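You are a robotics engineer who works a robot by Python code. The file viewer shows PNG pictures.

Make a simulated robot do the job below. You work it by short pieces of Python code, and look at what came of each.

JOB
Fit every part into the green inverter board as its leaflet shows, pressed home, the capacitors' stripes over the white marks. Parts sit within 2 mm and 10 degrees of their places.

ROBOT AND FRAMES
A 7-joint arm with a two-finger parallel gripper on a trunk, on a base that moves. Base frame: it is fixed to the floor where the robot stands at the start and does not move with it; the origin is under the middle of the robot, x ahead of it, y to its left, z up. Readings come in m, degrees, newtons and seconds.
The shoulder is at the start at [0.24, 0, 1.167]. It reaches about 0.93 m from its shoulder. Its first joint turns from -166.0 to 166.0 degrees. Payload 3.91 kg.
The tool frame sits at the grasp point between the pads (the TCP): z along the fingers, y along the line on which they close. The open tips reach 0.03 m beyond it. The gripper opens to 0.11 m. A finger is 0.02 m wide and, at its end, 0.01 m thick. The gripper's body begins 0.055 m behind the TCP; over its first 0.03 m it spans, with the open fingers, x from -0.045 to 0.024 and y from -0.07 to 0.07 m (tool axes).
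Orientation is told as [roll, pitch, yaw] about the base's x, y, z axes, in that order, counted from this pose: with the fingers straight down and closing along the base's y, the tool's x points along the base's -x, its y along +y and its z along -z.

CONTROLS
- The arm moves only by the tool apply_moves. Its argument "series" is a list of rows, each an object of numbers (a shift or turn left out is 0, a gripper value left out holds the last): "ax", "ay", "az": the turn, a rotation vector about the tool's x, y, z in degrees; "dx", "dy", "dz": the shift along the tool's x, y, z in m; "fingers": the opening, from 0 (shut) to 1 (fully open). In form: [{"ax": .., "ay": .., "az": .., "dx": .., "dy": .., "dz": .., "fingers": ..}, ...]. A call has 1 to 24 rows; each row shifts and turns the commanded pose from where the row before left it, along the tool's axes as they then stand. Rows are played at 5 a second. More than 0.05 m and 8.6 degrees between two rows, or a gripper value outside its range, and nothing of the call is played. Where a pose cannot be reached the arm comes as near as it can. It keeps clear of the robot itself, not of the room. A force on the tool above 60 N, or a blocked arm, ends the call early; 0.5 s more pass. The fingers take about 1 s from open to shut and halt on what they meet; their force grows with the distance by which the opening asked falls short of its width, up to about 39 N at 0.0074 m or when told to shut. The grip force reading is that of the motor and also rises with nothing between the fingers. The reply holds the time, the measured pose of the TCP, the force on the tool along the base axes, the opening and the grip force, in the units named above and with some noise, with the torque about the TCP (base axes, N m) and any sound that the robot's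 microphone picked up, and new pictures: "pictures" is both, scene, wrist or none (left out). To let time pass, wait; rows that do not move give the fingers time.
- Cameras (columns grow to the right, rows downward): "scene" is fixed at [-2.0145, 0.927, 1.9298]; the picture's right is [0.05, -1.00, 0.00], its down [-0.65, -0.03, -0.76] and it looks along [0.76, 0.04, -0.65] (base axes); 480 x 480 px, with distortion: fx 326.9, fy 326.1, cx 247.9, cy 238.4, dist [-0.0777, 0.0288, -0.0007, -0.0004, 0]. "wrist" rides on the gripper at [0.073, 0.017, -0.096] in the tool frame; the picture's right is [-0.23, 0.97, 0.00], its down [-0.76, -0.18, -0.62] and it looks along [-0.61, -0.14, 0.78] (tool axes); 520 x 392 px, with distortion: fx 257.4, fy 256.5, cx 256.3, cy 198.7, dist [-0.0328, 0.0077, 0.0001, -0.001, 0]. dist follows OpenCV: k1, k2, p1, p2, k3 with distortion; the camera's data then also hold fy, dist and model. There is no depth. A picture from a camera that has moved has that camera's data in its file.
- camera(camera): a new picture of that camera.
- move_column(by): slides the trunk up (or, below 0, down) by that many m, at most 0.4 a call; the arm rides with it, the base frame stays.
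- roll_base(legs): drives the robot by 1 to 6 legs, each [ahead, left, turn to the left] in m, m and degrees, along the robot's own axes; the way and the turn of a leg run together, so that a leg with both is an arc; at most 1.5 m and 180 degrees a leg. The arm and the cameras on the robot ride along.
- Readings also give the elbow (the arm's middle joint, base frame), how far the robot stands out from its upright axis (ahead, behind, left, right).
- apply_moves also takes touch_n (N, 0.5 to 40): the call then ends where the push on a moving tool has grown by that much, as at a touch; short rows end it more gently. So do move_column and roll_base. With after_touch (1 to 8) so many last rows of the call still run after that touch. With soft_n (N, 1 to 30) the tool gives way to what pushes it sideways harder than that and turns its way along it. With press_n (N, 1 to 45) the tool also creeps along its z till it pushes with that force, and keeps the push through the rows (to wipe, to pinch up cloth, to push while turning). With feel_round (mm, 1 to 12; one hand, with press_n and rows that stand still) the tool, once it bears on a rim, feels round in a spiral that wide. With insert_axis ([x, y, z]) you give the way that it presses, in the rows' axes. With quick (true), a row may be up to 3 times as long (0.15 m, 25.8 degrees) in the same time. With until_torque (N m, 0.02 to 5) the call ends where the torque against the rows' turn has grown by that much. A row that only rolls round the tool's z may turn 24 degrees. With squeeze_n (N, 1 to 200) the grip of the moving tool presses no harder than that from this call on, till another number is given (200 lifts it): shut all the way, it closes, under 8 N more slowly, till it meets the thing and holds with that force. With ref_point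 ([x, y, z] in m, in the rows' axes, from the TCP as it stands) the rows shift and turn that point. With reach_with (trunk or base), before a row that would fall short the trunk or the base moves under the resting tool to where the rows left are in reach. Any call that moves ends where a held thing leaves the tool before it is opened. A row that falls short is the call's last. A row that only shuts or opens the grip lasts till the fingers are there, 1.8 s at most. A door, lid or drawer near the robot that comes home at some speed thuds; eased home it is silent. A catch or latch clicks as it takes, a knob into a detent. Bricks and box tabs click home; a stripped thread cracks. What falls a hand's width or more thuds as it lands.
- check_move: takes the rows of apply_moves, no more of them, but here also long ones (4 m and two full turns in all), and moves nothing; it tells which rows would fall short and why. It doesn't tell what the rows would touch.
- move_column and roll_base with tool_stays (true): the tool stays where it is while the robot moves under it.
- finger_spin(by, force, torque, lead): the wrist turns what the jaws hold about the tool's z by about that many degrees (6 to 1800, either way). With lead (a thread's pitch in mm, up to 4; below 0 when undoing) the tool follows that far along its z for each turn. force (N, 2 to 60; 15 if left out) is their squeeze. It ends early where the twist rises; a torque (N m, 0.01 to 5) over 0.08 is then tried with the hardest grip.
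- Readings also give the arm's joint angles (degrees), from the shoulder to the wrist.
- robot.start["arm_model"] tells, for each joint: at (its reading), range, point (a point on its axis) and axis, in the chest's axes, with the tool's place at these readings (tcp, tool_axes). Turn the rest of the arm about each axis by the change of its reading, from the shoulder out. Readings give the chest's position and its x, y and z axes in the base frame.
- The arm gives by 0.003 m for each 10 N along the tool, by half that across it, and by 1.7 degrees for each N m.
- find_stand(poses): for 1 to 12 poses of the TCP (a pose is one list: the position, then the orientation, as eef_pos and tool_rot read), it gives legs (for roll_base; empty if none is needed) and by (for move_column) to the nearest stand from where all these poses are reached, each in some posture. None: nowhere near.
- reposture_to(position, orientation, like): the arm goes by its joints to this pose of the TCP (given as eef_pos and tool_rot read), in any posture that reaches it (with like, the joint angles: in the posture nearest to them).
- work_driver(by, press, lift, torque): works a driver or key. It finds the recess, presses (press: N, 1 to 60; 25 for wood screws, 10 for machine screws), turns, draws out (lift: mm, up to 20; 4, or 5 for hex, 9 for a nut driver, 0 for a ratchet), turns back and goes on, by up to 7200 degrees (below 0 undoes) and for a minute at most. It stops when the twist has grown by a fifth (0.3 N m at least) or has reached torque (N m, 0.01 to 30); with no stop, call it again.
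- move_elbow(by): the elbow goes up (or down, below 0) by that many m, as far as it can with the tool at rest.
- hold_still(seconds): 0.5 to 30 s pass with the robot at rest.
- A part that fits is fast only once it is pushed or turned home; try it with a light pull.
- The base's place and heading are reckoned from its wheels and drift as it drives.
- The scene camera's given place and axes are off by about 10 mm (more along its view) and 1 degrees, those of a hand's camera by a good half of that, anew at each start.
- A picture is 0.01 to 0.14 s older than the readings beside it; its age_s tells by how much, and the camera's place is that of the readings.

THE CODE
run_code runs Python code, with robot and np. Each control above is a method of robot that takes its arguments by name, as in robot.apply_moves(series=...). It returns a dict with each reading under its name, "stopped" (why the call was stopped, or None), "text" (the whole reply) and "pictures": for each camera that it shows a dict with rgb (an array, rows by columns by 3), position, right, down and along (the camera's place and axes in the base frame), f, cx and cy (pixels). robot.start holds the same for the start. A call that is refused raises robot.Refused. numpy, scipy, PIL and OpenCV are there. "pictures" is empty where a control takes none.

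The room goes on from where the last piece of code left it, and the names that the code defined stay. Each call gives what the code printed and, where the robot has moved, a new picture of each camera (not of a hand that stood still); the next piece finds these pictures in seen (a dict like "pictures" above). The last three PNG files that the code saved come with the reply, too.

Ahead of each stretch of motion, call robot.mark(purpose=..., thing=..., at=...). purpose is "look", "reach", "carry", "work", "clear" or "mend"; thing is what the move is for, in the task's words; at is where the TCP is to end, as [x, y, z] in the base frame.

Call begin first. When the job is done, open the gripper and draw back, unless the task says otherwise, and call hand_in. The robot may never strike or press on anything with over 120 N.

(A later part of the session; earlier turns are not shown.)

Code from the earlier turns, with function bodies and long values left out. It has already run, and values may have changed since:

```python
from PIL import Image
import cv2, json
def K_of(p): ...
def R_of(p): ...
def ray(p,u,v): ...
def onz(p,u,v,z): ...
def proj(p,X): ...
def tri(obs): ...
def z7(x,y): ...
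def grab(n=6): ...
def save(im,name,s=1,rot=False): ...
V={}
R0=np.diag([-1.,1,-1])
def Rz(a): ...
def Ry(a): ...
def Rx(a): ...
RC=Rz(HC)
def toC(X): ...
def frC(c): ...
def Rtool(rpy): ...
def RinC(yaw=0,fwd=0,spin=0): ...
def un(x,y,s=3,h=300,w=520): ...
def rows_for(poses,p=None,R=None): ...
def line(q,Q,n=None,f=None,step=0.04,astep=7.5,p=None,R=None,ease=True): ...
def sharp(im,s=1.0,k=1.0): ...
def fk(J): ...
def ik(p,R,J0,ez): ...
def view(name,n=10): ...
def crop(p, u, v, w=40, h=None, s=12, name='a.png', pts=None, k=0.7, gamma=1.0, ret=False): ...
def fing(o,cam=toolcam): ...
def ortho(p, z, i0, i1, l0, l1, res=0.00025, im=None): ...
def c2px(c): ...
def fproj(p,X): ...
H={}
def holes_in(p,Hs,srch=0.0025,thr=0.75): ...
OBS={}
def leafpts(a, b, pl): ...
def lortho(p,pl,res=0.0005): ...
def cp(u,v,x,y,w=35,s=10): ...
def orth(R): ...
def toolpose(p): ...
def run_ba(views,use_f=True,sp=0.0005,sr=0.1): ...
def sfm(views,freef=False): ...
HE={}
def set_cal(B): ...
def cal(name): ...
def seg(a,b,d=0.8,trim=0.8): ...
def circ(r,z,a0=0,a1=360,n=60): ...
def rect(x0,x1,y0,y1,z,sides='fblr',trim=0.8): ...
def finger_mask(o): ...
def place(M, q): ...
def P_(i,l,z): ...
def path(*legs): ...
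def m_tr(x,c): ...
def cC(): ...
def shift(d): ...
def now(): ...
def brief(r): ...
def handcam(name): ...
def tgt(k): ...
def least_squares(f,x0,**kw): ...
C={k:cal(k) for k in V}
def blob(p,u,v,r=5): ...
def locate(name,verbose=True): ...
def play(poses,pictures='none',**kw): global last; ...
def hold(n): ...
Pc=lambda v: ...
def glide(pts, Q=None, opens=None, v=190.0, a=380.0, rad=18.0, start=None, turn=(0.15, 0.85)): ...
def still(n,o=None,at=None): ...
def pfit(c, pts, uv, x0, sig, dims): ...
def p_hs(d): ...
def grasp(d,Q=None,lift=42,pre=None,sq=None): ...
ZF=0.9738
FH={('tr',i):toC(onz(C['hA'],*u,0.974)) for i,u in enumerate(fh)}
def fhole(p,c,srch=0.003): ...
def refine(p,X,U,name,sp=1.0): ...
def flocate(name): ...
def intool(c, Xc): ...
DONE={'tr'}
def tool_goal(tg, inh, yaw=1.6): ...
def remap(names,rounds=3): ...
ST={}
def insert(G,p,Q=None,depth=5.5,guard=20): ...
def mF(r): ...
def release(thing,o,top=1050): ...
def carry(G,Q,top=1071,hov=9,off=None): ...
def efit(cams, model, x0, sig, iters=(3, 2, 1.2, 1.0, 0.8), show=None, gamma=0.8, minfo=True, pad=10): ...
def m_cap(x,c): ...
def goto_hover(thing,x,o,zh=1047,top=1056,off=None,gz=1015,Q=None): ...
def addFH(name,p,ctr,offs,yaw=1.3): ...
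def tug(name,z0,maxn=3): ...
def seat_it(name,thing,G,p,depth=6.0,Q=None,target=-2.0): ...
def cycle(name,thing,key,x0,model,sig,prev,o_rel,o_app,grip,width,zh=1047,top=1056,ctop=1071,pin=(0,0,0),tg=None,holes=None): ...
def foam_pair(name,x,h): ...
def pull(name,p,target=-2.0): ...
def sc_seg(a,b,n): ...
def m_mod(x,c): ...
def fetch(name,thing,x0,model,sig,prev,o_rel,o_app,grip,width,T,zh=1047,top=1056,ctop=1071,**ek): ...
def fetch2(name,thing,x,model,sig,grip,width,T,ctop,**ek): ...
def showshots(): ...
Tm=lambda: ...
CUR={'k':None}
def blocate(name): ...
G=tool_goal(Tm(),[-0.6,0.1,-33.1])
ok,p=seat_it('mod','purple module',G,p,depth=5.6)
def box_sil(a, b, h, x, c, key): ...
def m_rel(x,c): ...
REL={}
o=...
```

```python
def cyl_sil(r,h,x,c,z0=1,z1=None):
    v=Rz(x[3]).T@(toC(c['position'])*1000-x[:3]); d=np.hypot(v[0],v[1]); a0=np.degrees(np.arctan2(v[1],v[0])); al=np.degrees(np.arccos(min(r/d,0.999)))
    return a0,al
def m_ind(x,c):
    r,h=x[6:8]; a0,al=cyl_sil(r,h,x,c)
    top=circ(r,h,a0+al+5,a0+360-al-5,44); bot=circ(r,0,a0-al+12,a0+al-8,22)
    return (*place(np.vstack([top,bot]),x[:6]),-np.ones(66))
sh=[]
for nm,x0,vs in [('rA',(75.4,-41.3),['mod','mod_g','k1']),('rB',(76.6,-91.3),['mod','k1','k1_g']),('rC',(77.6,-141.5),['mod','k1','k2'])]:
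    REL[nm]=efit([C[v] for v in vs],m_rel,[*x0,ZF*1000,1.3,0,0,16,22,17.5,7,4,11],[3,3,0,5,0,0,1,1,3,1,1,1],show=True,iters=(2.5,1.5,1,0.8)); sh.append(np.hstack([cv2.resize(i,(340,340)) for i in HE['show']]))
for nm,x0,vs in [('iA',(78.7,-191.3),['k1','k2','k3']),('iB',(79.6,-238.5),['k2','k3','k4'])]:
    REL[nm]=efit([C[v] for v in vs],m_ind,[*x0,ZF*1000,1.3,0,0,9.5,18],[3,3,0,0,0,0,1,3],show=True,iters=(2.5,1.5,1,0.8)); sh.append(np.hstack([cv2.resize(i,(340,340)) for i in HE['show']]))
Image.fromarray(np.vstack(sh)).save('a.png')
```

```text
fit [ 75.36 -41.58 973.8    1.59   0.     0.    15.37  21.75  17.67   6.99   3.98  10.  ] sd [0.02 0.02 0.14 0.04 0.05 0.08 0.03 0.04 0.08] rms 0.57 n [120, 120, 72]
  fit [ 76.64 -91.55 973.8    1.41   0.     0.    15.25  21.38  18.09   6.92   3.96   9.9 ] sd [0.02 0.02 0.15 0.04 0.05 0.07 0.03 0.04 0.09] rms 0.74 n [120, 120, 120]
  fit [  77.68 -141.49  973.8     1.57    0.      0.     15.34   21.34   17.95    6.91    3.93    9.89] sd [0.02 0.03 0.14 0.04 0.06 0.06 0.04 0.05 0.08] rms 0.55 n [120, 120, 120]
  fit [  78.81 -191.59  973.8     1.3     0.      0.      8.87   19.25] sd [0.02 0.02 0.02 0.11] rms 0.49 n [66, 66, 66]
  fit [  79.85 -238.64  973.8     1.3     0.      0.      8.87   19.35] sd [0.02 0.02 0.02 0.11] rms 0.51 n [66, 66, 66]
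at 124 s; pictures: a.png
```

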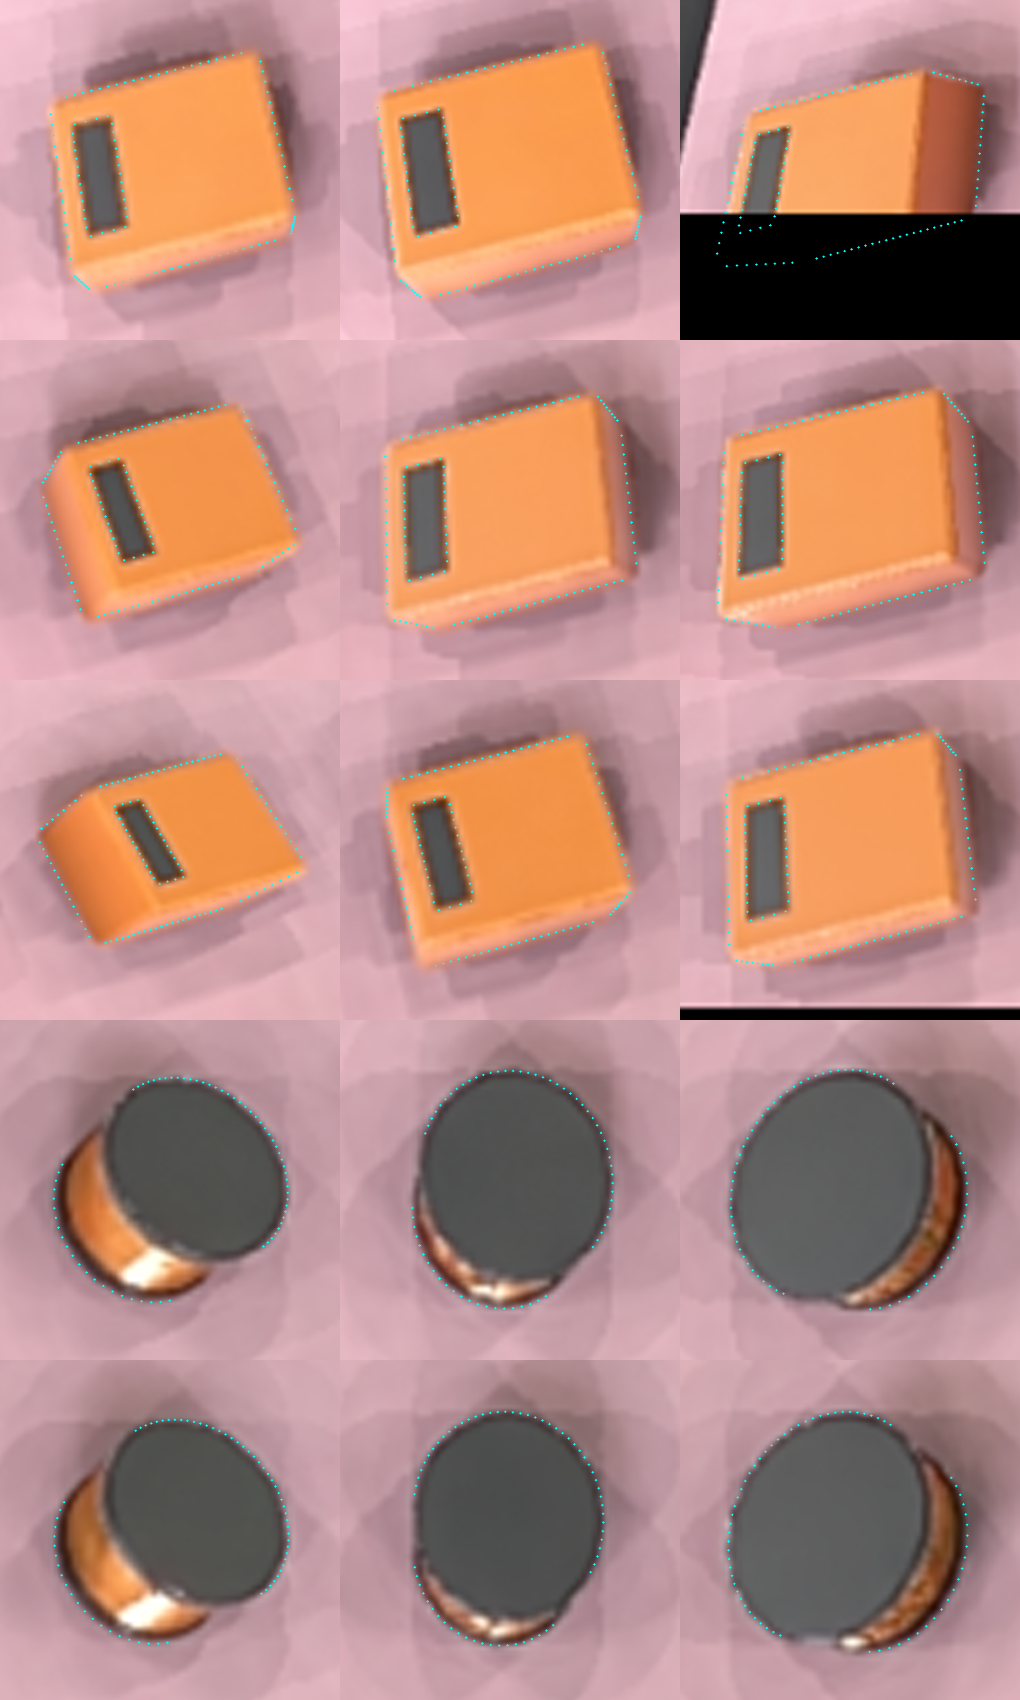

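```python
RD=[15.33,21.5,17.95,6.94,3.96,9.92]; SIGR=[3,3,0,5,0,0,0,0,0,0,0,0]
def Trel(k): return tgt(k)+Rz(1.4)@[0,5/3,0]
def part(name,thing,key,x0,model,sig,prev,o_rel,o_app,grip,width,Tf,zh,top,ctop,yfix=True,**ek):
    CUR['k']=key
    if not fetch(name,thing,x0,model,sig,prev,o_rel,o_app,grip,width,Tf(),zh=zh,top=top,ctop=ctop,**ek): return False
    return finish(name,thing,key,Tf,yfix)
def finish(name,thing,key,Tf,yfix=True):
    xh=ST['xh'].copy(); inh=ST['inh']; p=C[name+'_h']
    bad=abs(xh[0]-inh[0])>0.6 or abs(xh[3])>3 or abs(xh[1]-0.1)>0.6
    if yfix: xh[1]=0.5*(xh[1]+0.1)
    G=tool_goal(Tf(),xh[:3]); ST['G']=G; e=G-toC(p['tp'])*1000; print(' error at hover',e.round(2))
    if bad or np.linalg.norm(e[:2])>3 or e[2]>-6 or len(OBS[name+'_h'])<2: print('CHECK hover'); return False
    ok,p=seat_it(name,thing,G,p,depth=5.6)
    ST['shots'].append(crop(p,262,150,60,60,s=5,gamma=0.8,ret=True)); showshots()
    if ok: DONE.add(key)
    print('RESULT',name,ok); return ok
OFFB=np.array([1.4,1.8,3.1]); OFFF=np.array([0.9,1.2,3.8])
part('rA','relay','r1',[*REL['rA'][:6],*RD],m_rel,SIGR,'purple module',53,34,34,21,lambda:Trel('r1'),1032,1054,1052,iters=(2.5,1.5,1,0.8))
```

```text
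t 124.8 pos [ 106.9   72.3 1009. ] rot [ 0.04 -0.41  1.51] cmd [ 104.8   69.8 1007.1] F [ 0.  -0.6 -0.8] M [ 0.03  0.02 -0.01] open 53.1 gf 0.1 stop None J7 -111.1
   | joints allow a turn about the tool's z of: [290.0, -60.0]
   | stops so far: 1
t 126.8 pos [  75.7  -40.  1032.1] rot [ 0.1  -0.42  1.54] cmd [  74.5  -42.8 1028.2] F [ 0.8  0.6 -0.4] M [ 0.01  0.01 -0.01] open 34.1 gf 0.1 stop None J7 -123.4
   | joints allow a turn about the tool's z of: [300.0, -50.0]
   | stops so far: 1
 located rA [  74.79  -41.21 1032.63] corr [-0.86 -1.18  0.52] sd [0.1  0.06 0.11] n 17 rms 0.16 rot [ 0.09 -0.39  1.59]
  fit [ 75.17 -41.53 973.8    1.63   0.     0.    15.33  21.5   17.95   6.94   3.96   9.92] sd [0.04 0.03 0.33] rms 0.62 n [120]
 grasp move [  0.38  -0.32 -24.83]
t 128.4 pos [  75.7  -40.2 1006.9] rot [ 0.01 -0.41  1.62] cmd [  74.8  -43.1 1003.4] F [0.5 0.9 0.5] M [0.01 0.01 0.  ] open 20.7 gf 38.8 stop None J7 -122.9
   | mean force: [-0.38, 0.07, -0.04]
   | joints allow a turn about the tool's z of: [300.0, -50.0]
   | stops so far: 1
 located rA_g [  75.43  -41.28 1007.02] corr [-0.25 -1.03  0.09] sd [0.11 0.07 0.11] n 10 rms 0.12 rot [ 0.   -0.41  1.6 ]
  fit [ 75.27 -41.23 973.8    1.23   0.     0.    15.33  21.5   17.95   6.94   3.96   9.92] sd [0.05 0.06 0.45] rms 0.54 n [58]
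 in hand [ -0.39   0.05 -33.22]
t 131.7 pos [  66.7  273.4 1017.6] rot [-0.  -0.4  1.6] cmd [  64.1  271.6 1016. ] F [ 0.1 -1.1  0.2] M [-0.04  0.01  0.04] open 20.7 gf 39.1 stop None J7 -91.2
   | joints allow a turn about the tool's z of: [270.0, -80.0]
   | stops so far: 1
 located rA_h [  66.02  273.54 1018.  ] corr [-0.63  0.13  0.38] sd [0.04 0.03 0.09] n 17 rms 0.13 rot [ 0.01 -0.4   1.69]
  fit [ -0.37   0.09 -33.22  -0.43   0.     0.    15.33  21.5   17.95   6.94   3.96   9.92] sd [0.04 0.06 0.43] rms 0.36 n [57]
 located rA_h [  66.1   273.55 1017.99] corr [-0.55  0.13  0.37] sd [0.04 0.03 0.08] n 17 rms 0.05 rot [ 0.   -0.39  1.64]
 error at hover [-0.68 -0.17 -7.86]
t 133.7 pos [  65.6  272.6 1010.5] rot [-0.11 -0.63  1.52] cmd [  63.4  271.4 1002.6] F [ 0.5 -1.1 10.5] M [-0.14  0.05 -0.06] open 20.7 gf 39.1 stop None J7 -90.7
   | mean force: [0.19, -0.72, 11.58]
   | joints allow a turn about the tool's z of: [270.0, -80.0]
   | heard: snap
   | stops so far: 1
 located rA_p [  65.02  273.27 1010.11] corr [-0.6   0.63 -0.43] sd [0.03 0.03 0.08] n 16 rms 0.06 rot [-0.08 -0.59  1.59]
 to goal [0.4  0.11 0.02]
t 134.6 pos [  66.6  274.8 1011.2] rot [-0.13 -0.42  1.51] cmd [  63.3  271.3 1008.8] F [ 0.   0.  -3.2] M [-0.06  0.03 -0.07] open 20.7 gf 39.4 stop None J7 -90.8
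   | mean force: [-0.47, -0.53, -2.14]
   | joints allow a turn about the tool's z of: [270.0, -80.0]
   | stops so far: 1
 located rA_q [  65.15  273.29 1010.11] corr [-1.42 -1.5  -1.06] sd [0.03 0.03 0.08] n 16 rms 0.07 rot [-0.09 -0.39  1.58]
 PULL force [-0.4 -0.  -2.7] rose by 0.0
RESULT rA True
at 135 s; pictures: scene, wrist, a.png
```

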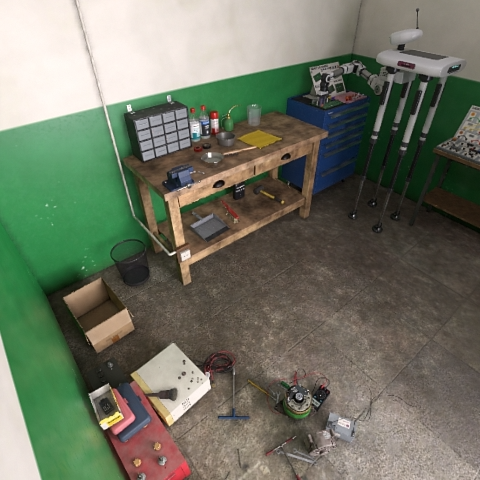

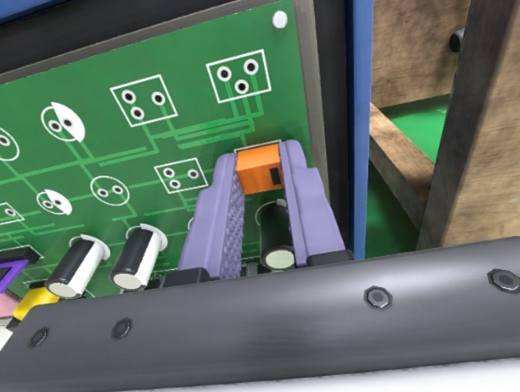

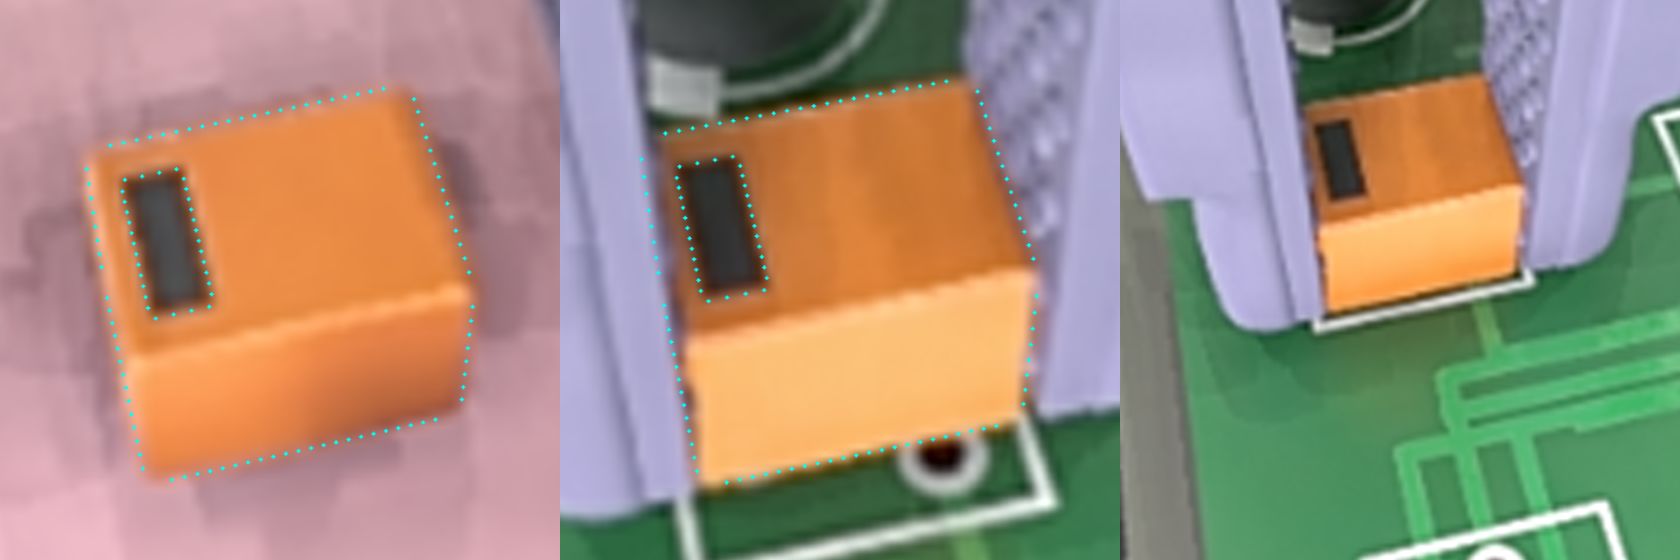

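```python
print({k:(H[k]*1000).round(1)[:2].tolist() for k in H if k[0] in('t1','r3')},[k for k in OBS['rA_h'] if k[0]=='t1'])
QB=RC@Rz(1.3)@Ry(0.25)@R0
def finish(name,thing,key,Tf,yfix=True):
    xh=ST['xh'].copy(); inh=ST['inh']; p=C[name+'_h']
    bad=abs(xh[0]-inh[0])>0.6 or abs(xh[3])>3 or abs(xh[1]-0.1)>0.6
    if yfix: xh[1]=0.5*(xh[1]+0.1)
    G=Tf()-(RC.T@p['tR']@R0)@xh[:3]-[0.1,0,0]; ST['G']=G; e=G-toC(p['tp'])*1000; print(' error at hover',e.round(2))
    if bad or np.linalg.norm(e[:2])>3 or e[2]>-6 or len(OBS[name+'_h'])<2: print('CHECK hover'); return False
    ok,p=seat_it(name,thing,G,p,depth=5.6)
    ST['shots'].append(crop(p,262,150,60,60,s=5,gamma=0.8,ret=True)); showshots()
    if ok: DONE.add(key)
    print('RESULT',name,ok); return ok
OFFB=np.array([1.5,1.8,2.7]); OFFF=np.array([0.6,1.4,4.0])
part('rB','relay','r2',[*REL['rB'][:6],*RD],m_rel,SIGR,'relay',29,34,34,21,lambda:Trel('r2'),1032,1042,1052,iters=(2.5,1.5,1,0.8))
addFH('rA',C['rB'],REL['rA'],[(0,7),(4,-6),(-4,-6)])
```

```text
{('t1', 0): [26.0, 272.5], ('t1', 1): [18.8, 278.3], ('t1', 2): [19.1, 266.4], ('r3', 0): [22.9, 233.4], ('r3', 1): [27.2, 220.5], ('r3', 2): [19.3, 220.3]} [('t1', 0), ('t1', 1), ('t1', 2)]
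t 135.3 pos [  66.8  274.9 1011.4] rot [-0.13 -0.42  1.5 ] cmd [  63.3  271.3 1007.6] F [-1.1 -0.1  0. ] M [ 0.01 -0.02  0.  ] open 29.1 gf 0.1 stop None J7 -90.8
   | joints allow a turn about the tool's z of: [270.0, -80.0]
   | stops so far: 1
t 138.6 pos [  78.4  -90.3 1031.7] rot [0.08 0.24 1.14] cmd [  76.  -93. 1028.] F [ 1.  -0.2  1. ] M [ 0.01  0.01 -0.02] open 33.8 gf 0.1 stop None J7 -131.0
   | joints allow a turn about the tool's z of: [140.0, -40.0]
   | stops so far: 1
 located rB [  76.78  -90.31 1031.9 ] corr [-1.62  0.02  0.23] sd [0.1  0.08 0.11] n 10 rms 0.15 rot [0.13 0.27 1.13]
  fit [ 76.29 -91.47 973.8    1.53   0.     0.    15.33  21.5   17.95   6.94   3.96   9.92] sd [0.05 0.03 0.34] rms 0.62 n [120]
 grasp move [ -0.49  -1.16 -24.1 ]
t 140.4 pos [  77.   -91.4 1006.1] rot [0.16 0.29 1.12] cmd [  75.5  -94.1 1003.9] F [ 0.4  0.2 -0.6] M [0.03 0.02 0.  ] open 20.8 gf 39.5 stop None J7 -130.7
   | mean force: [0.02, -0.12, -0.09]
   | joints allow a turn about the tool's z of: [200.0, -40.0]
   | stops so far: 1
 located rB_g [  77.14  -91.85 1006.87] corr [ 0.19 -0.42  0.78] sd [0.08 0.08 0.09] n 6 rms 0.14 rot [0.18 0.29 1.14]
  fit [ 76.42 -91.66 973.8    1.49   0.     0.    15.33  21.5   17.95   6.94   3.96   9.92] sd [0.05 0.06 0.47] rms 0.54 n [58]
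 in hand [ -0.55   0.11 -33.07]
t 143.6 pos [  65.3  229.7 1017.8] rot [0.13 0.34 1.07] cmd [  65.2  225.5 1016.3] F [ 0.1 -0.1  0.5] M [0.04 0.03 0.02] open 20.8 gf 38.8 stop None J7 -93.1
   | joints allow a turn about the tool's z of: [270.0, -80.0]
   | stops so far: 1
 located rB_h [  65.2   228.74 1018.72] corr [-0.14 -0.94  0.89] sd [0.03 0.03 0.06] n 18 rms 0.06 rot [0.1  0.34 1.16]
  fit [ -0.55   0.16 -33.07   0.23   0.     0.    15.33  21.5   17.95   6.94   3.96   9.92] sd [0.04 0.06 0.41] rms 0.34 n [58]
 located rB_h [  65.21  228.74 1018.74] corr [-0.13 -0.93  0.9 ] sd [0.03 0.03 0.06] n 18 rms 0.04 rot [0.1  0.34 1.14]
 error at hover [ 1.54 -1.49 -8.75]
t 145.6 pos [  67.   226.2 1009.4] rot [0.02 0.49 1.05] cmd [  66.7  224.  1001.9] F [-5.4 -0.3 12. ] M [-0.05  0.1  -0.03] open 20.8 gf 39.3 stop None J7 -93.5
   | mean force: [-3.63, -2.99, 12.69]
   | joints allow a turn about the tool's z of: [270.0, -80.0]
   | heard: snap
   | stops so far: 1
 located rB_p [  66.99  227.33 1009.92] corr [-0.03  1.08  0.55] sd [0.03 0.02 0.05] n 18 rms 0.06 rot [0.11 0.54 1.15]
 to goal [-0.24 -0.08  0.06]
t 146.5 pos [  68.4  227.5 1009.8] rot [0.1  0.34 1.08] cmd [  65.8  224.1 1008.6] F [-0.3  1.3  0.6] M [ 0.01 -0.02  0.  ] open 20.8 gf 39.4 stop None J7 -93.1
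   | mean force: [-0.51, 0.19, 0.57]
   | joints allow a turn about the tool's z of: [270.0, -80.0]
   | stops so far: 1
t 147.2 pos [  67.5  227.6 1009.9] rot [0.15 0.29 1.13] cmd [  65.8  224.1 1009.5] F [ 0.5  4.3 -2.7] M [ 0.09 -0.02  0.  ] open 20.8 gf 39.0 stop None J7 -93.2
   | mean force: [-1.82, 1.64, -2.59]
   | joints allow a turn about the tool's z of: [270.0, -80.0]
   | stops so far: 1
 located rB_q [  66.84  227.22 1009.95] corr [-0.69 -0.4   0.06] sd [0.03 0.03 0.05] n 17 rms 0.07 rot [0.23 0.34 1.16]
 PULL force [ 0.1  3.4 -2.6] rose by 0.02
RESULT rB True
  new foam hole rA 0 [-0.27  0.07]
  new foam hole rA 1 [-0.16 -0.04]
  new foam hole rA 2 [-0.24  0.06]
at 147 s; pictures: scene, wrist, a.png
```

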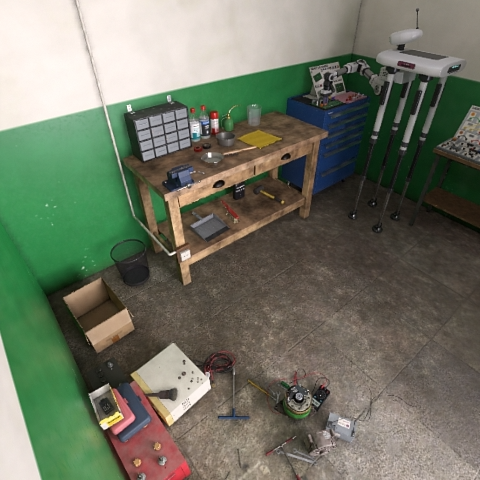

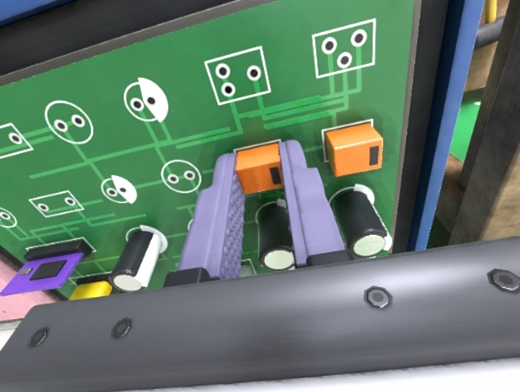

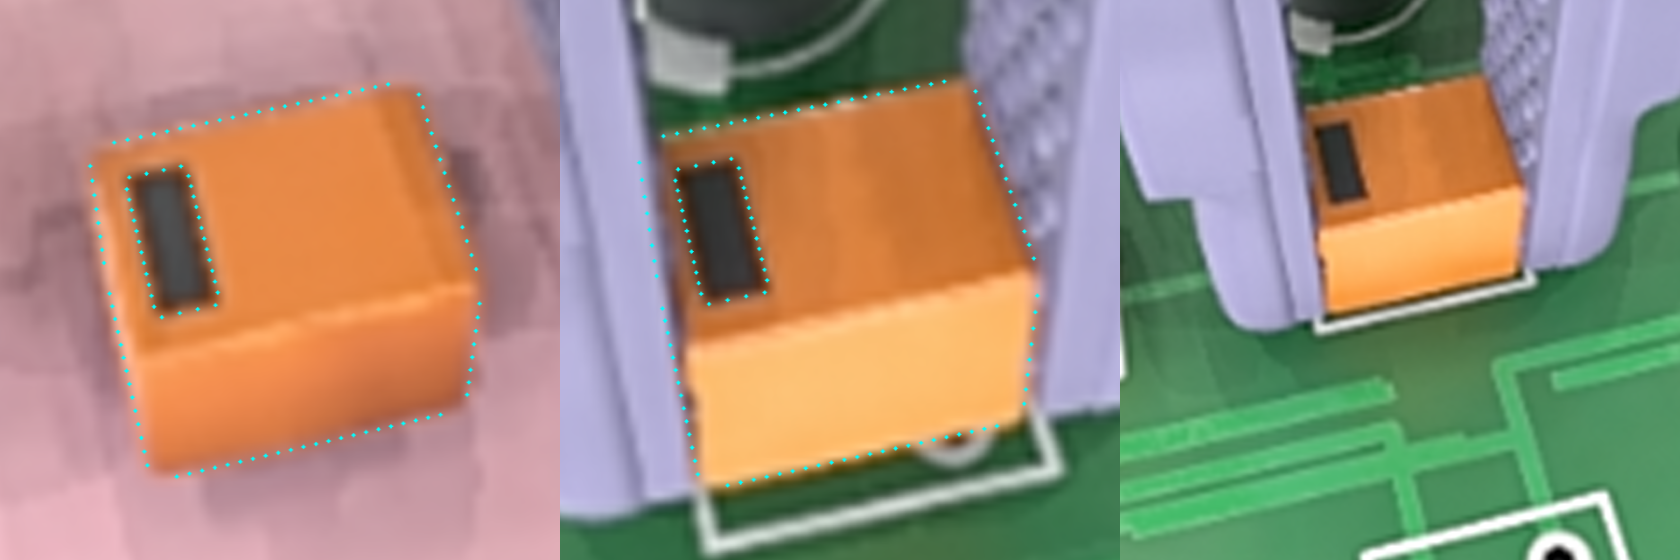

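```python
QB=RC@Rz(1.4)@Ry(0.05)@R0
OFFB=np.array([1.0,2.2,2.7]); OFFF=np.array([0.7,1.8,4.0])
part('rC','relay','r3',[*REL['rC'][:6],*RD],m_rel,SIGR,'relay',29,34,34.3,21,lambda:Trel('r3'),1032,1042,1052,iters=(2.5,1.5,1,0.8))
addFH('rB',C['rC'],REL['rB'],[(0,7),(4,-6),(-4,-6)])
```

```text
t 148.1 pos [  67.6  226.8 1010.6] rot [ 0.04 -0.08  1.15] cmd [  65.8  224.1 1008.3] F [ 0.7 -0.4 -0.2] M [-0.01 -0.04 -0.04] open 28.7 gf 0.0 stop None J7 -93.0
   | joints allow a turn about the tool's z of: [270.0, -80.0]
   | stops so far: 1
t 151.2 pos [  78.5 -141.3 1029.8] rot [ 0.05 -0.11  1.16] cmd [  77.  -143.3 1028. ] F [-0.4 -0.   0. ] M [-0.02  0.01 -0.02] open 33.8 gf 0.2 stop None J7 -139.1
   | joints allow a turn about the tool's z of: [130.0, -30.0]
   | stops so far: 1
 located rC [  78.04 -141.19 1031.15] corr [-0.44  0.08  1.32] sd [0.05 0.06 0.06] n 15 rms 0.11 rot [ 0.09 -0.09  1.17]
  fit [  77.55 -141.46  973.8     1.74    0.      0.     15.33   21.5    17.95    6.94    3.96    9.92] sd [0.05 0.03 0.34] rms 0.62 n [120]
 grasp move [ -0.5   -0.27 -23.05]
t 153.4 pos [  78.7 -141.9 1006.9] rot [-0.12 -0.15  1.45] cmd [  76.5 -143.6 1005. ] F [ 0.4  0.2 -0.2] M [ 0.02 -0.03  0.03] open 20.6 gf 39.3 stop None J7 -139.1
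   | mean force: [0.06, -0.15, 0.08]
   | joints allow a turn about the tool's z of: [180.0, -30.0]
   | stops so far: 1
 located rC_g [  77.57 -142.15 1007.67] corr [-1.1  -0.26  0.74] sd [0.04 0.06 0.05] n 12 rms 0.14 rot [-0.02 -0.11  1.44]
  fit [  77.64 -142.03  973.8     1.97    0.      0.     15.33   21.5    17.95    6.94    3.96    9.92] sd [0.06 0.06 0.51] rms 0.61 n [58]
 in hand [  0.01   0.14 -33.87]
t 156.8 pos [  23.5  227.6 1019.4] rot [-0.    0.02  1.57] cmd [  22.1  224.1 1017.1] F [-0.3  0.1 -0.4] M [ 0.01  0.01 -0.04] open 20.6 gf 38.9 stop None J7 -86.5
   | joints allow a turn about the tool's z of: [260.0, -80.0]
   | stops so far: 1
 located rC_h [  22.68  225.79 1018.55] corr [-0.83 -1.8  -0.82] sd [0.05 0.04 0.06] n 17 rms 0.08 rot [-0.04  0.03  1.46]
  fit [  0.12   0.16 -33.87   0.15   0.     0.    15.33  21.5   17.95   6.94   3.96   9.92] sd [0.04 0.06 0.41] rms 0.29 n [57]
 located rC_h [  22.66  225.79 1018.6 ] corr [-0.86 -1.8  -0.78] sd [0.05 0.04 0.06] n 17 rms 0.06 rot [-0.03  0.03  1.46]
 error at hover [ 0.24  0.55 -7.81]
t 158.8 pos [  22.9  226.7 1011.5] rot [ 0.   -0.15  1.19] cmd [  22.3  224.6 1003.7] F [-1.5  0.9 13.1] M [-0.05  0.08 -0.12] open 20.6 gf 39.0 stop None J7 -86.2
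   | mean force: [-1.39, -1.04, 13.13]
   | joints allow a turn about the tool's z of: [260.0, -80.0]
   | heard: snap
   | stops so far: 1
 located rC_p [  22.94  226.39 1010.72] corr [ 0.07 -0.27 -0.77] sd [0.04 0.03 0.06] n 17 rms 0.08 rot [ 0.03 -0.11  1.22]
 to goal [-0.04 -0.05  0.06]
t 159.7 pos [  22.9  226.7 1011.5] rot [-0.06 -0.09  1.19] cmd [  22.   224.7 1010.5] F [-0.6 -0.8 -2.4] M [ 0.01  0.01 -0.09] open 20.6 gf 39.4 stop None J7 -86.1
   | mean force: [-1.1, -0.18, -2.09]
   | joints allow a turn about the tool's z of: [260.0, -80.0]
   | stops so far: 1
 located rC_q [  22.98  226.42 1010.75] corr [ 0.07 -0.27 -0.79] sd [0.04 0.03 0.06] n 17 rms 0.07 rot [-0.03 -0.05  1.23]
 PULL force [-0.8 -0.1 -2.2] rose by 0.02
RESULT rC True
  new foam hole rB 0 [-0.27  0.01]
  new foam hole rB 1 [-0.29  0.09]
  new foam hole rB 2 [-0.3  -0.05]
at 160 s; pictures: scene, wrist, a.png
```

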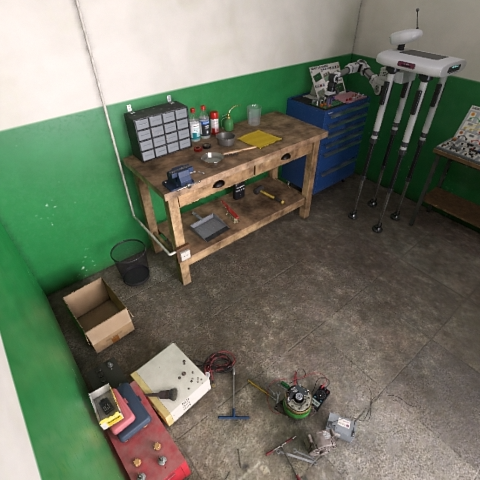

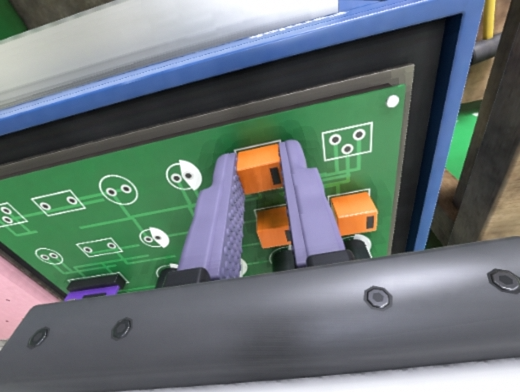

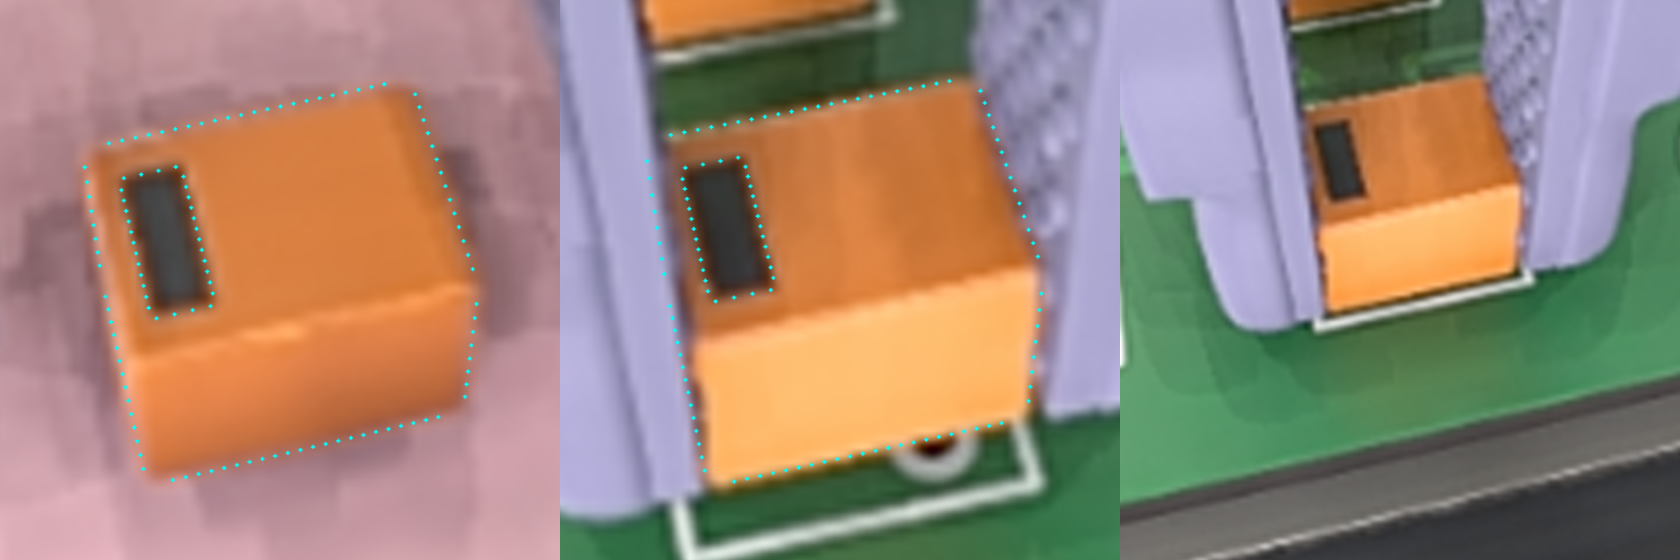

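```python
def m_ind(x,c):
    r,h,ft=x[6:9]; a0,al=cyl_sil(r,h,x,c)
    top=circ(r,h,a0+al+5,a0+360-al-5,44); bot=circ(r,0,a0-al+12,a0+al-8,22); fl=circ(r,h-ft,a0-50,a0+54,20)
    return (*place(np.vstack([top,bot,fl]),x[:6]),-np.ones(86))
xi=efit([C[v] for v in('rC','rC_g','rB')],m_ind,[*REL['iA'],2.5],[3,3,0,0,0,0,1,3,2],show='b.png',iters=(2,1.5,1,0.8))
ID=list(xi[6:]); SIGI=[3,3,0,0,0,0,0,0,0]
CUR['k']='l1'
fetch('iA','coil',[*xi[:6],*ID],m_ind,SIGI,'relay',29,30,33.2,17,tgt('l1'),zh=1033,top=1042,ctop=1052,iters=(2,1.5,1,0.8))
addFH('rC',C['iA'],REL['rC'],[(0,7),(4,-6),(-4,-6)])
```

```text
fit [  78.77 -191.7   973.8     1.3     0.      0.      8.7    19.43    2.3 ] sd [0.06 0.05 0.05 0.13 0.13] rms 0.35 n [72, 86, 86]
t 160.4 pos [  23.   226.8 1011.6] rot [-0.05 -0.09  1.14] cmd [  22.   224.7 1009.3] F [-0.1 -0.1  0.1] M [ 0.01 -0.02  0.02] open 29.0 gf 0.1 stop None J7 -86.1
   | joints allow a turn about the tool's z of: [260.0, -80.0]
   | stops so far: 1
t 163.8 pos [  77.6 -192.1 1028.7] rot [ 0.06 -0.14  1.25] cmd [  78.1 -193.5 1029. ] F [-1.   0.6  0.1] M [-0.01 -0.01  0.  ] open 29.8 gf 0.0 stop None J7 -147.0
   | joints allow a turn about the tool's z of: [180.0, -20.0]
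   | stops so far: 1
 located iA [  77.3  -192.64 1029.61] corr [-0.32 -0.54  0.95] sd [0.07 0.06 0.09] n 15 rms 0.12 rot [ 0.05 -0.11  1.24]
  fit [  78.82 -191.63  973.8     1.3     0.      0.      8.7    19.43    2.3 ] sd [0.04 0.05] rms 0.57 n [86]
 grasp move [  1.52   1.   -22.61]
t 165.5 pos [  79.9 -191.1 1007.6] rot [-0.02 -0.17  1.24] cmd [  79.6 -192.5 1006.4] F [ 0.3 -0.6 -0.3] M [0.01 0.01 0.01] open 16.6 gf 38.7 stop None J7 -146.5
   | mean force: [-0.01, 0.27, -0.24]
   | joints allow a turn about the tool's z of: [240.0, -20.0]
   | stops so far: 1
 located iA_g [  79.35 -191.34 1008.17] corr [-0.59 -0.27  0.55] sd [0.07 0.06 0.1 ] n 10 rms 0.11 rot [-0.03 -0.14  1.18]
  fit [  78.78 -191.32  973.8     1.3     0.      0.      8.7    19.43    2.3 ] sd [0.04 0.09] rms 0.41 n [50]
 in hand [ -0.65   0.04 -34.37]
t 168.9 pos [  66.9  181.1 1019.4] rot [ 0.02 -0.22  1.22] cmd [  66.8  179.2 1017.6] F [-0.4 -0.2 -0.6] M [-0.01  0.01 -0.02] open 16.6 gf 39.2 stop None J7 -96.0
   | joints allow a turn about the tool's z of: [270.0, -70.0]
   | stops so far: 1
 located iA_h [  67.41  180.95 1019.44] corr [ 0.47 -0.13  0.08] sd [0.03 0.03 0.04] n 17 rms 0.06 rot [ 0.03 -0.19  1.27]
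  fit [ -0.46   0.3  -34.37   0.     0.     0.     8.7   19.43   2.3 ] sd [0.08 0.16] rms 0.7 n [40]
 located iA_h [  67.4   180.96 1019.46] corr [ 0.45 -0.13  0.09] sd [0.03 0.03 0.03] n 17 rms 0.04 rot [ 0.04 -0.19  1.27]
  new foam hole rC 0 [-0.21 -0.06]
  new foam hole rC 1 [-0.27  0.04]
  new foam hole rC 2 [-0.22  0.01]
at 169 s; pictures: scene, wrist, b.png, a.png
```

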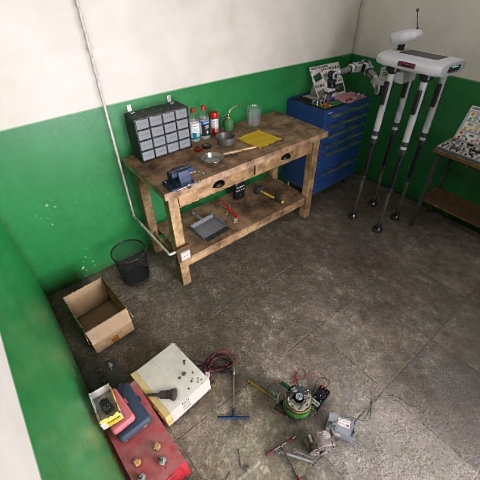

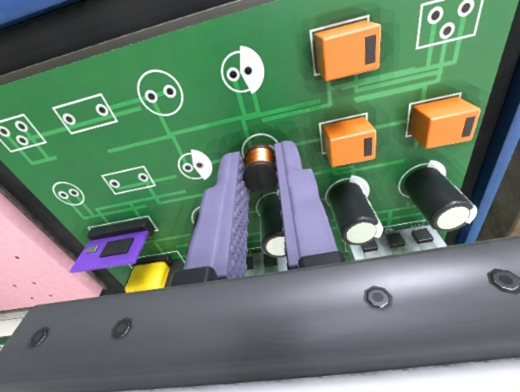

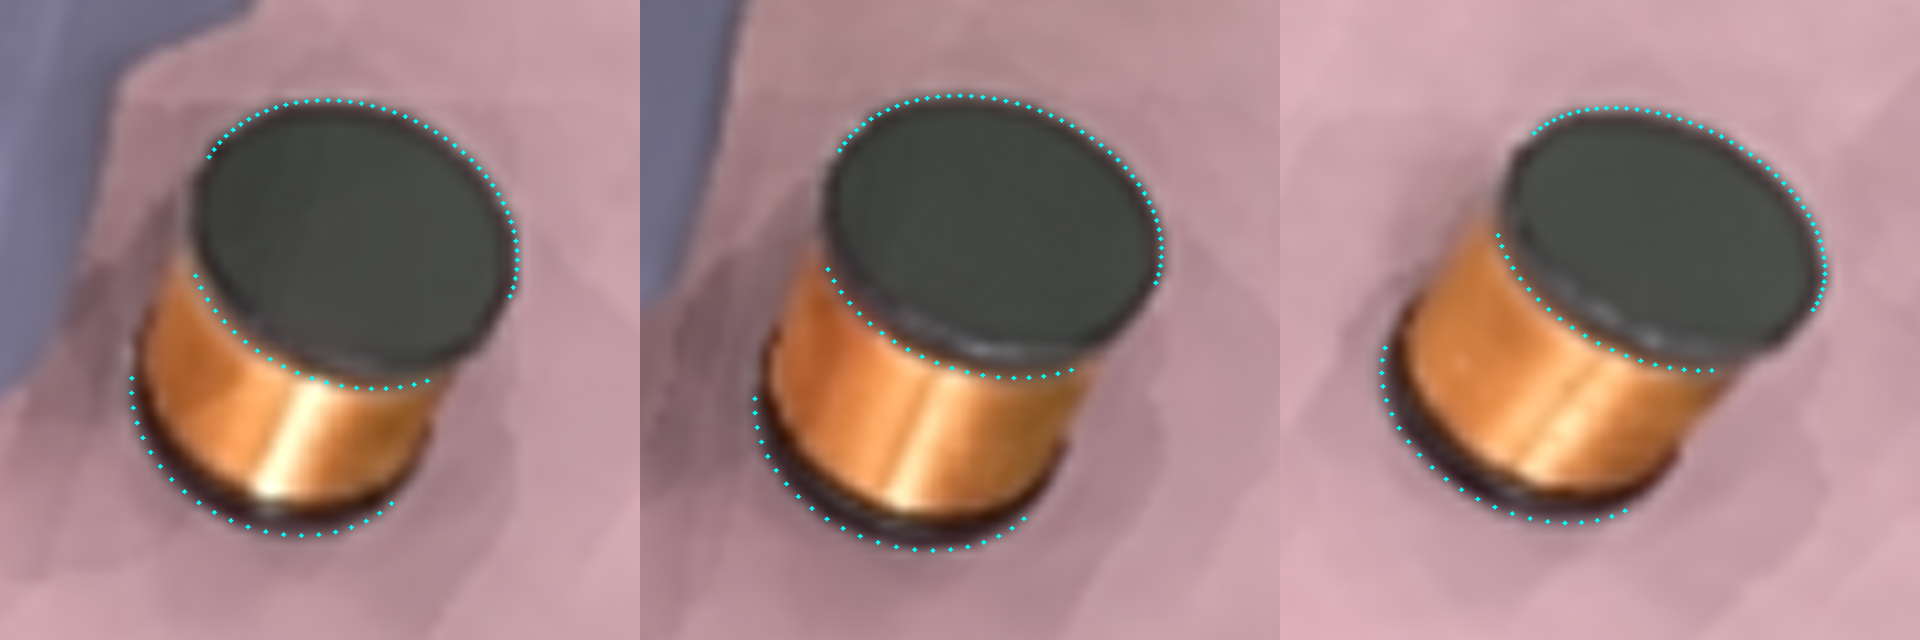

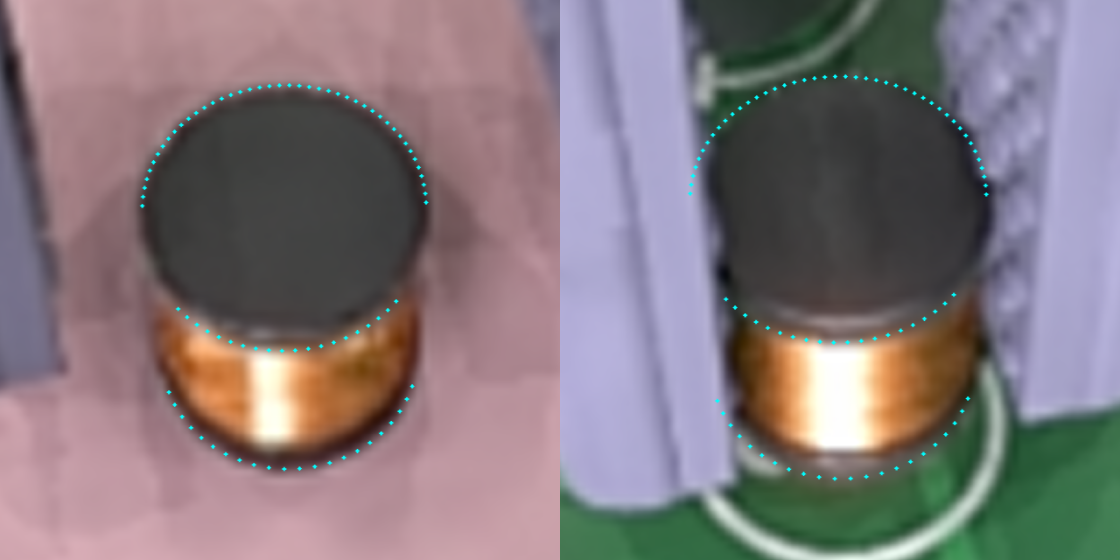

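```python
ST['xh'][0]=-0.6; ST['xh'][1]=0.1
finish('iA','coil','l1',lambda:tgt('l1'))
```

```text
error at hover [ 0.14  0.32 -8.17]
t 170.9 pos [  68.9  182.7 1012.2] rot [ 0.   -0.25  1.16] cmd [  66.9  179.5 1003.8] F [-0.3 -2.  11.7] M [-0.07  0.04  0.02] open 16.6 gf 38.9 stop None J7 -95.8
   | mean force: [0.91, 0.0, 12.02]
   | joints allow a turn about the tool's z of: [270.0, -70.0]
   | heard: snap
   | stops so far: 1
 located iA_p [  67.92  181.37 1011.13] corr [-1.02 -1.35 -1.09] sd [0.03 0.03 0.04] n 16 rms 0.05 rot [ 0.02 -0.22  1.26]
 to goal [-0.38 -0.09  0.16]
t 171.8 pos [  69.   182.8 1012.2] rot [-0.02 -0.14  1.18] cmd [  67.1  179.4 1010.2] F [ 0.3  0.  -2.6] M [ 0.   -0.01  0.01] open 16.6 gf 38.6 stop None J7 -95.8
   | mean force: [-0.28, -0.15, -2.24]
   | joints allow a turn about the tool's z of: [270.0, -70.0]
   | stops so far: 1
 located iA_q [  67.98  181.39 1011.13] corr [-1.   -1.39 -1.06] sd [0.03 0.03 0.04] n 16 rms 0.06 rot [-0.   -0.11  1.28]
 PULL force [-0.   0.  -2.4] rose by 0.0
RESULT iA True
at 172 s; pictures: scene, wrist, a.png
```

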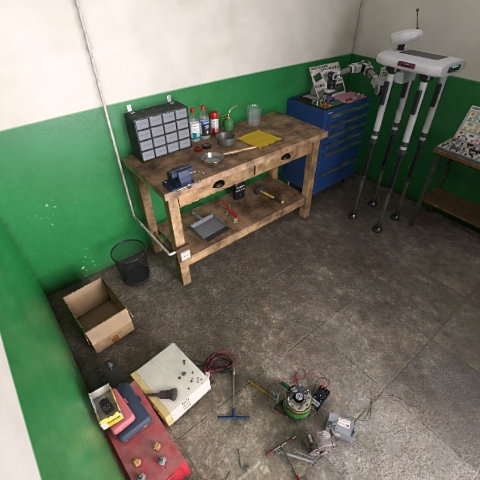

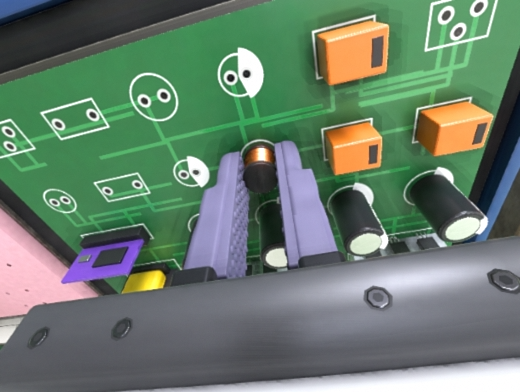

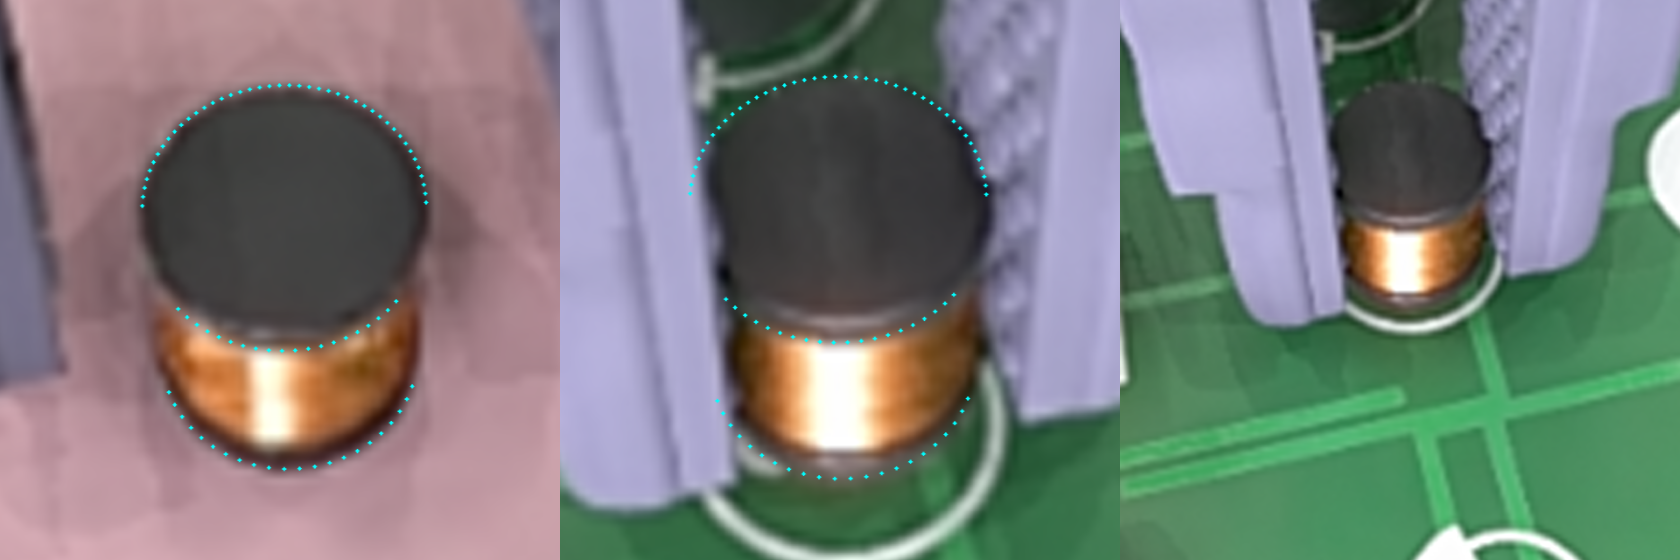

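```python
OFFB=np.array([0.7,1.8,2.0]); OFFF=np.array([0.3,1.5,2.3])
CUR['k']='l2'
if fetch('iB','coil',[*REL['iB'][:6],*ID],m_ind,SIGI,'coil',25,30,33.2,17,tgt('l2'),zh=1033,top=1043,ctop=1053,iters=(2,1.5,1,0.8)):
    addFH('iA',C['iB'],xi,[(0,5),(0,-5)])
    if abs(ST['xh'][0]-ST['inh'][0])<0.6:
        ST['xh'][0]=0.5*(ST['xh'][0]+ST['inh'][0]); ST['xh'][1]=0.1
        finish('iB','coil','l2',lambda:tgt('l2'))
save(V['iB']['rgb'][:160],'b.png',3,True)
```

```text
t 172.6 pos [  69.1  182.8 1012.3] rot [-0.02 -0.13  1.18] cmd [  67.1  179.4 1009. ] F [0.  1.2 0.4] M [-0.02 -0.01  0.01] open 25.5 gf 0.1 stop None J7 -95.8
   | joints allow a turn about the tool's z of: [270.0, -70.0]
   | stops so far: 1
t 176.2 pos [  81.2 -238.1 1032.2] rot [ 0.08 -0.18  1.28] cmd [  79.5 -240.1 1030.7] F [-0.7  0.4  0.2] M [-0.03 -0.03  0.02] open 30.3 gf 0.1 stop None J7 -154.4
   | joints allow a turn about the tool's z of: [180.0, -10.0]
   | stops so far: 1
 located iB [  80.91 -238.36 1033.83] corr [-0.33 -0.21  1.62] sd [0.06 0.06 0.07] n 15 rms 0.13 rot [ 0.03 -0.15  1.26]
  fit [  79.85 -238.67  973.8     1.3     0.      0.      8.7    19.43    2.3 ] sd [0.04 0.05] rms 0.58 n [86]
 grasp move [ -1.06  -0.31 -26.83]
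t 178.2 pos [  79.5 -238.1 1007.9] rot [ 0.08 -0.14  1.31] cmd [  78.5 -240.4 1003.9] F [-0.5 -0.5 -0.4] M [-0.04 -0.    0.03] open 16.5 gf 38.9 stop None J7 -154.2
   | mean force: [0.19, 0.0, 0.08]
   | joints allow a turn about the tool's z of: [250.0, -10.0]
   | stops so far: 1
 located iB_g [  78.85 -238.62 1007.09] corr [-0.62 -0.55 -0.76] sd [0.07 0.06 0.09] n 8 rms 0.08 rot [ 0.07 -0.13  1.29]
  fit [  79.92 -238.54  973.8     1.3     0.      0.      8.7    19.43    2.3 ] sd [0.04 0.09] rms 0.28 n [50]
 in hand [  1.     0.01 -33.29]
t 181.8 pos [  25.4  139.5 1019.7] rot [ 0.06 -0.18  1.29] cmd [  23.4  137.6 1017.2] F [-0.3 -0.5  0. ] M [-0.02  0.01  0.01] open 16.5 gf 38.3 stop None J7 -94.1
   | joints allow a turn about the tool's z of: [270.0, -80.0]
   | stops so far: 1
 located iB_h [  25.46  138.84 1018.67] corr [ 0.05 -0.65 -1.05] sd [0.04 0.05 0.04] n 12 rms 0.06 rot [ 0.07 -0.17  1.31]
  fit [  1.02   0.1  -33.29   0.     0.     0.     8.7   19.43   2.3 ] sd [0.05 0.1 ] rms 0.44 n [42]
 located iB_h [  25.44  138.84 1018.68] corr [ 0.03 -0.65 -1.03] sd [0.04 0.05 0.04] n 12 rms 0.05 rot [ 0.07 -0.17  1.31]
  new foam hole iA 0 [-0.2   0.18]
  new foam hole iA 1 [-0.3   0.29]
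 error at hover [-1.56  0.43 -8.48]
t 183.8 pos [  25.2  139.5 1010.2] rot [ 0.09 -0.31  1.31] cmd [  21.8  138.  1003.1] F [ 2.1 -3.  16. ] M [-0.04  0.06  0.  ] open 16.5 gf 39.0 stop None J7 -93.4
   | mean force: [3.77, -0.46, 14.37]
   | joints allow a turn about the tool's z of: [270.0, -80.0]
   | heard: snap
   | stops so far: 1
 located iB_p [  24.08  139.28 1010.16] corr [-1.12 -0.27 -0.01] sd [0.05 0.04 0.06] n 9 rms 0.04 rot [ 0.07 -0.3   1.32]
 to goal [-0.2  -0.01  0.05]
t 184.7 pos [  24.6  140.  1009.7] rot [ 0.14 -0.28  1.32] cmd [  22.3  137.4 1010.3] F [ 1.8  2.1 -5.4] M [ 0.05 -0.08 -0.03] open 16.5 gf 38.8 stop None J7 -93.5
   | mean force: [-0.92, 3.21, -5.09]
   | joints allow a turn about the tool's z of: [270.0, -80.0]
   | stops so far: 1
 located iB_q [  24.12  139.23 1010.11] corr [-0.44 -0.81  0.4 ] sd [0.05 0.04 0.06] n 9 rms 0.04 rot [ 0.14 -0.26  1.32]
 PULL force [ 1.6  2.6 -5.2] rose by -0.05
RESULT iB True
at 185 s; pictures: scene, wrist, a.png, b.png
```

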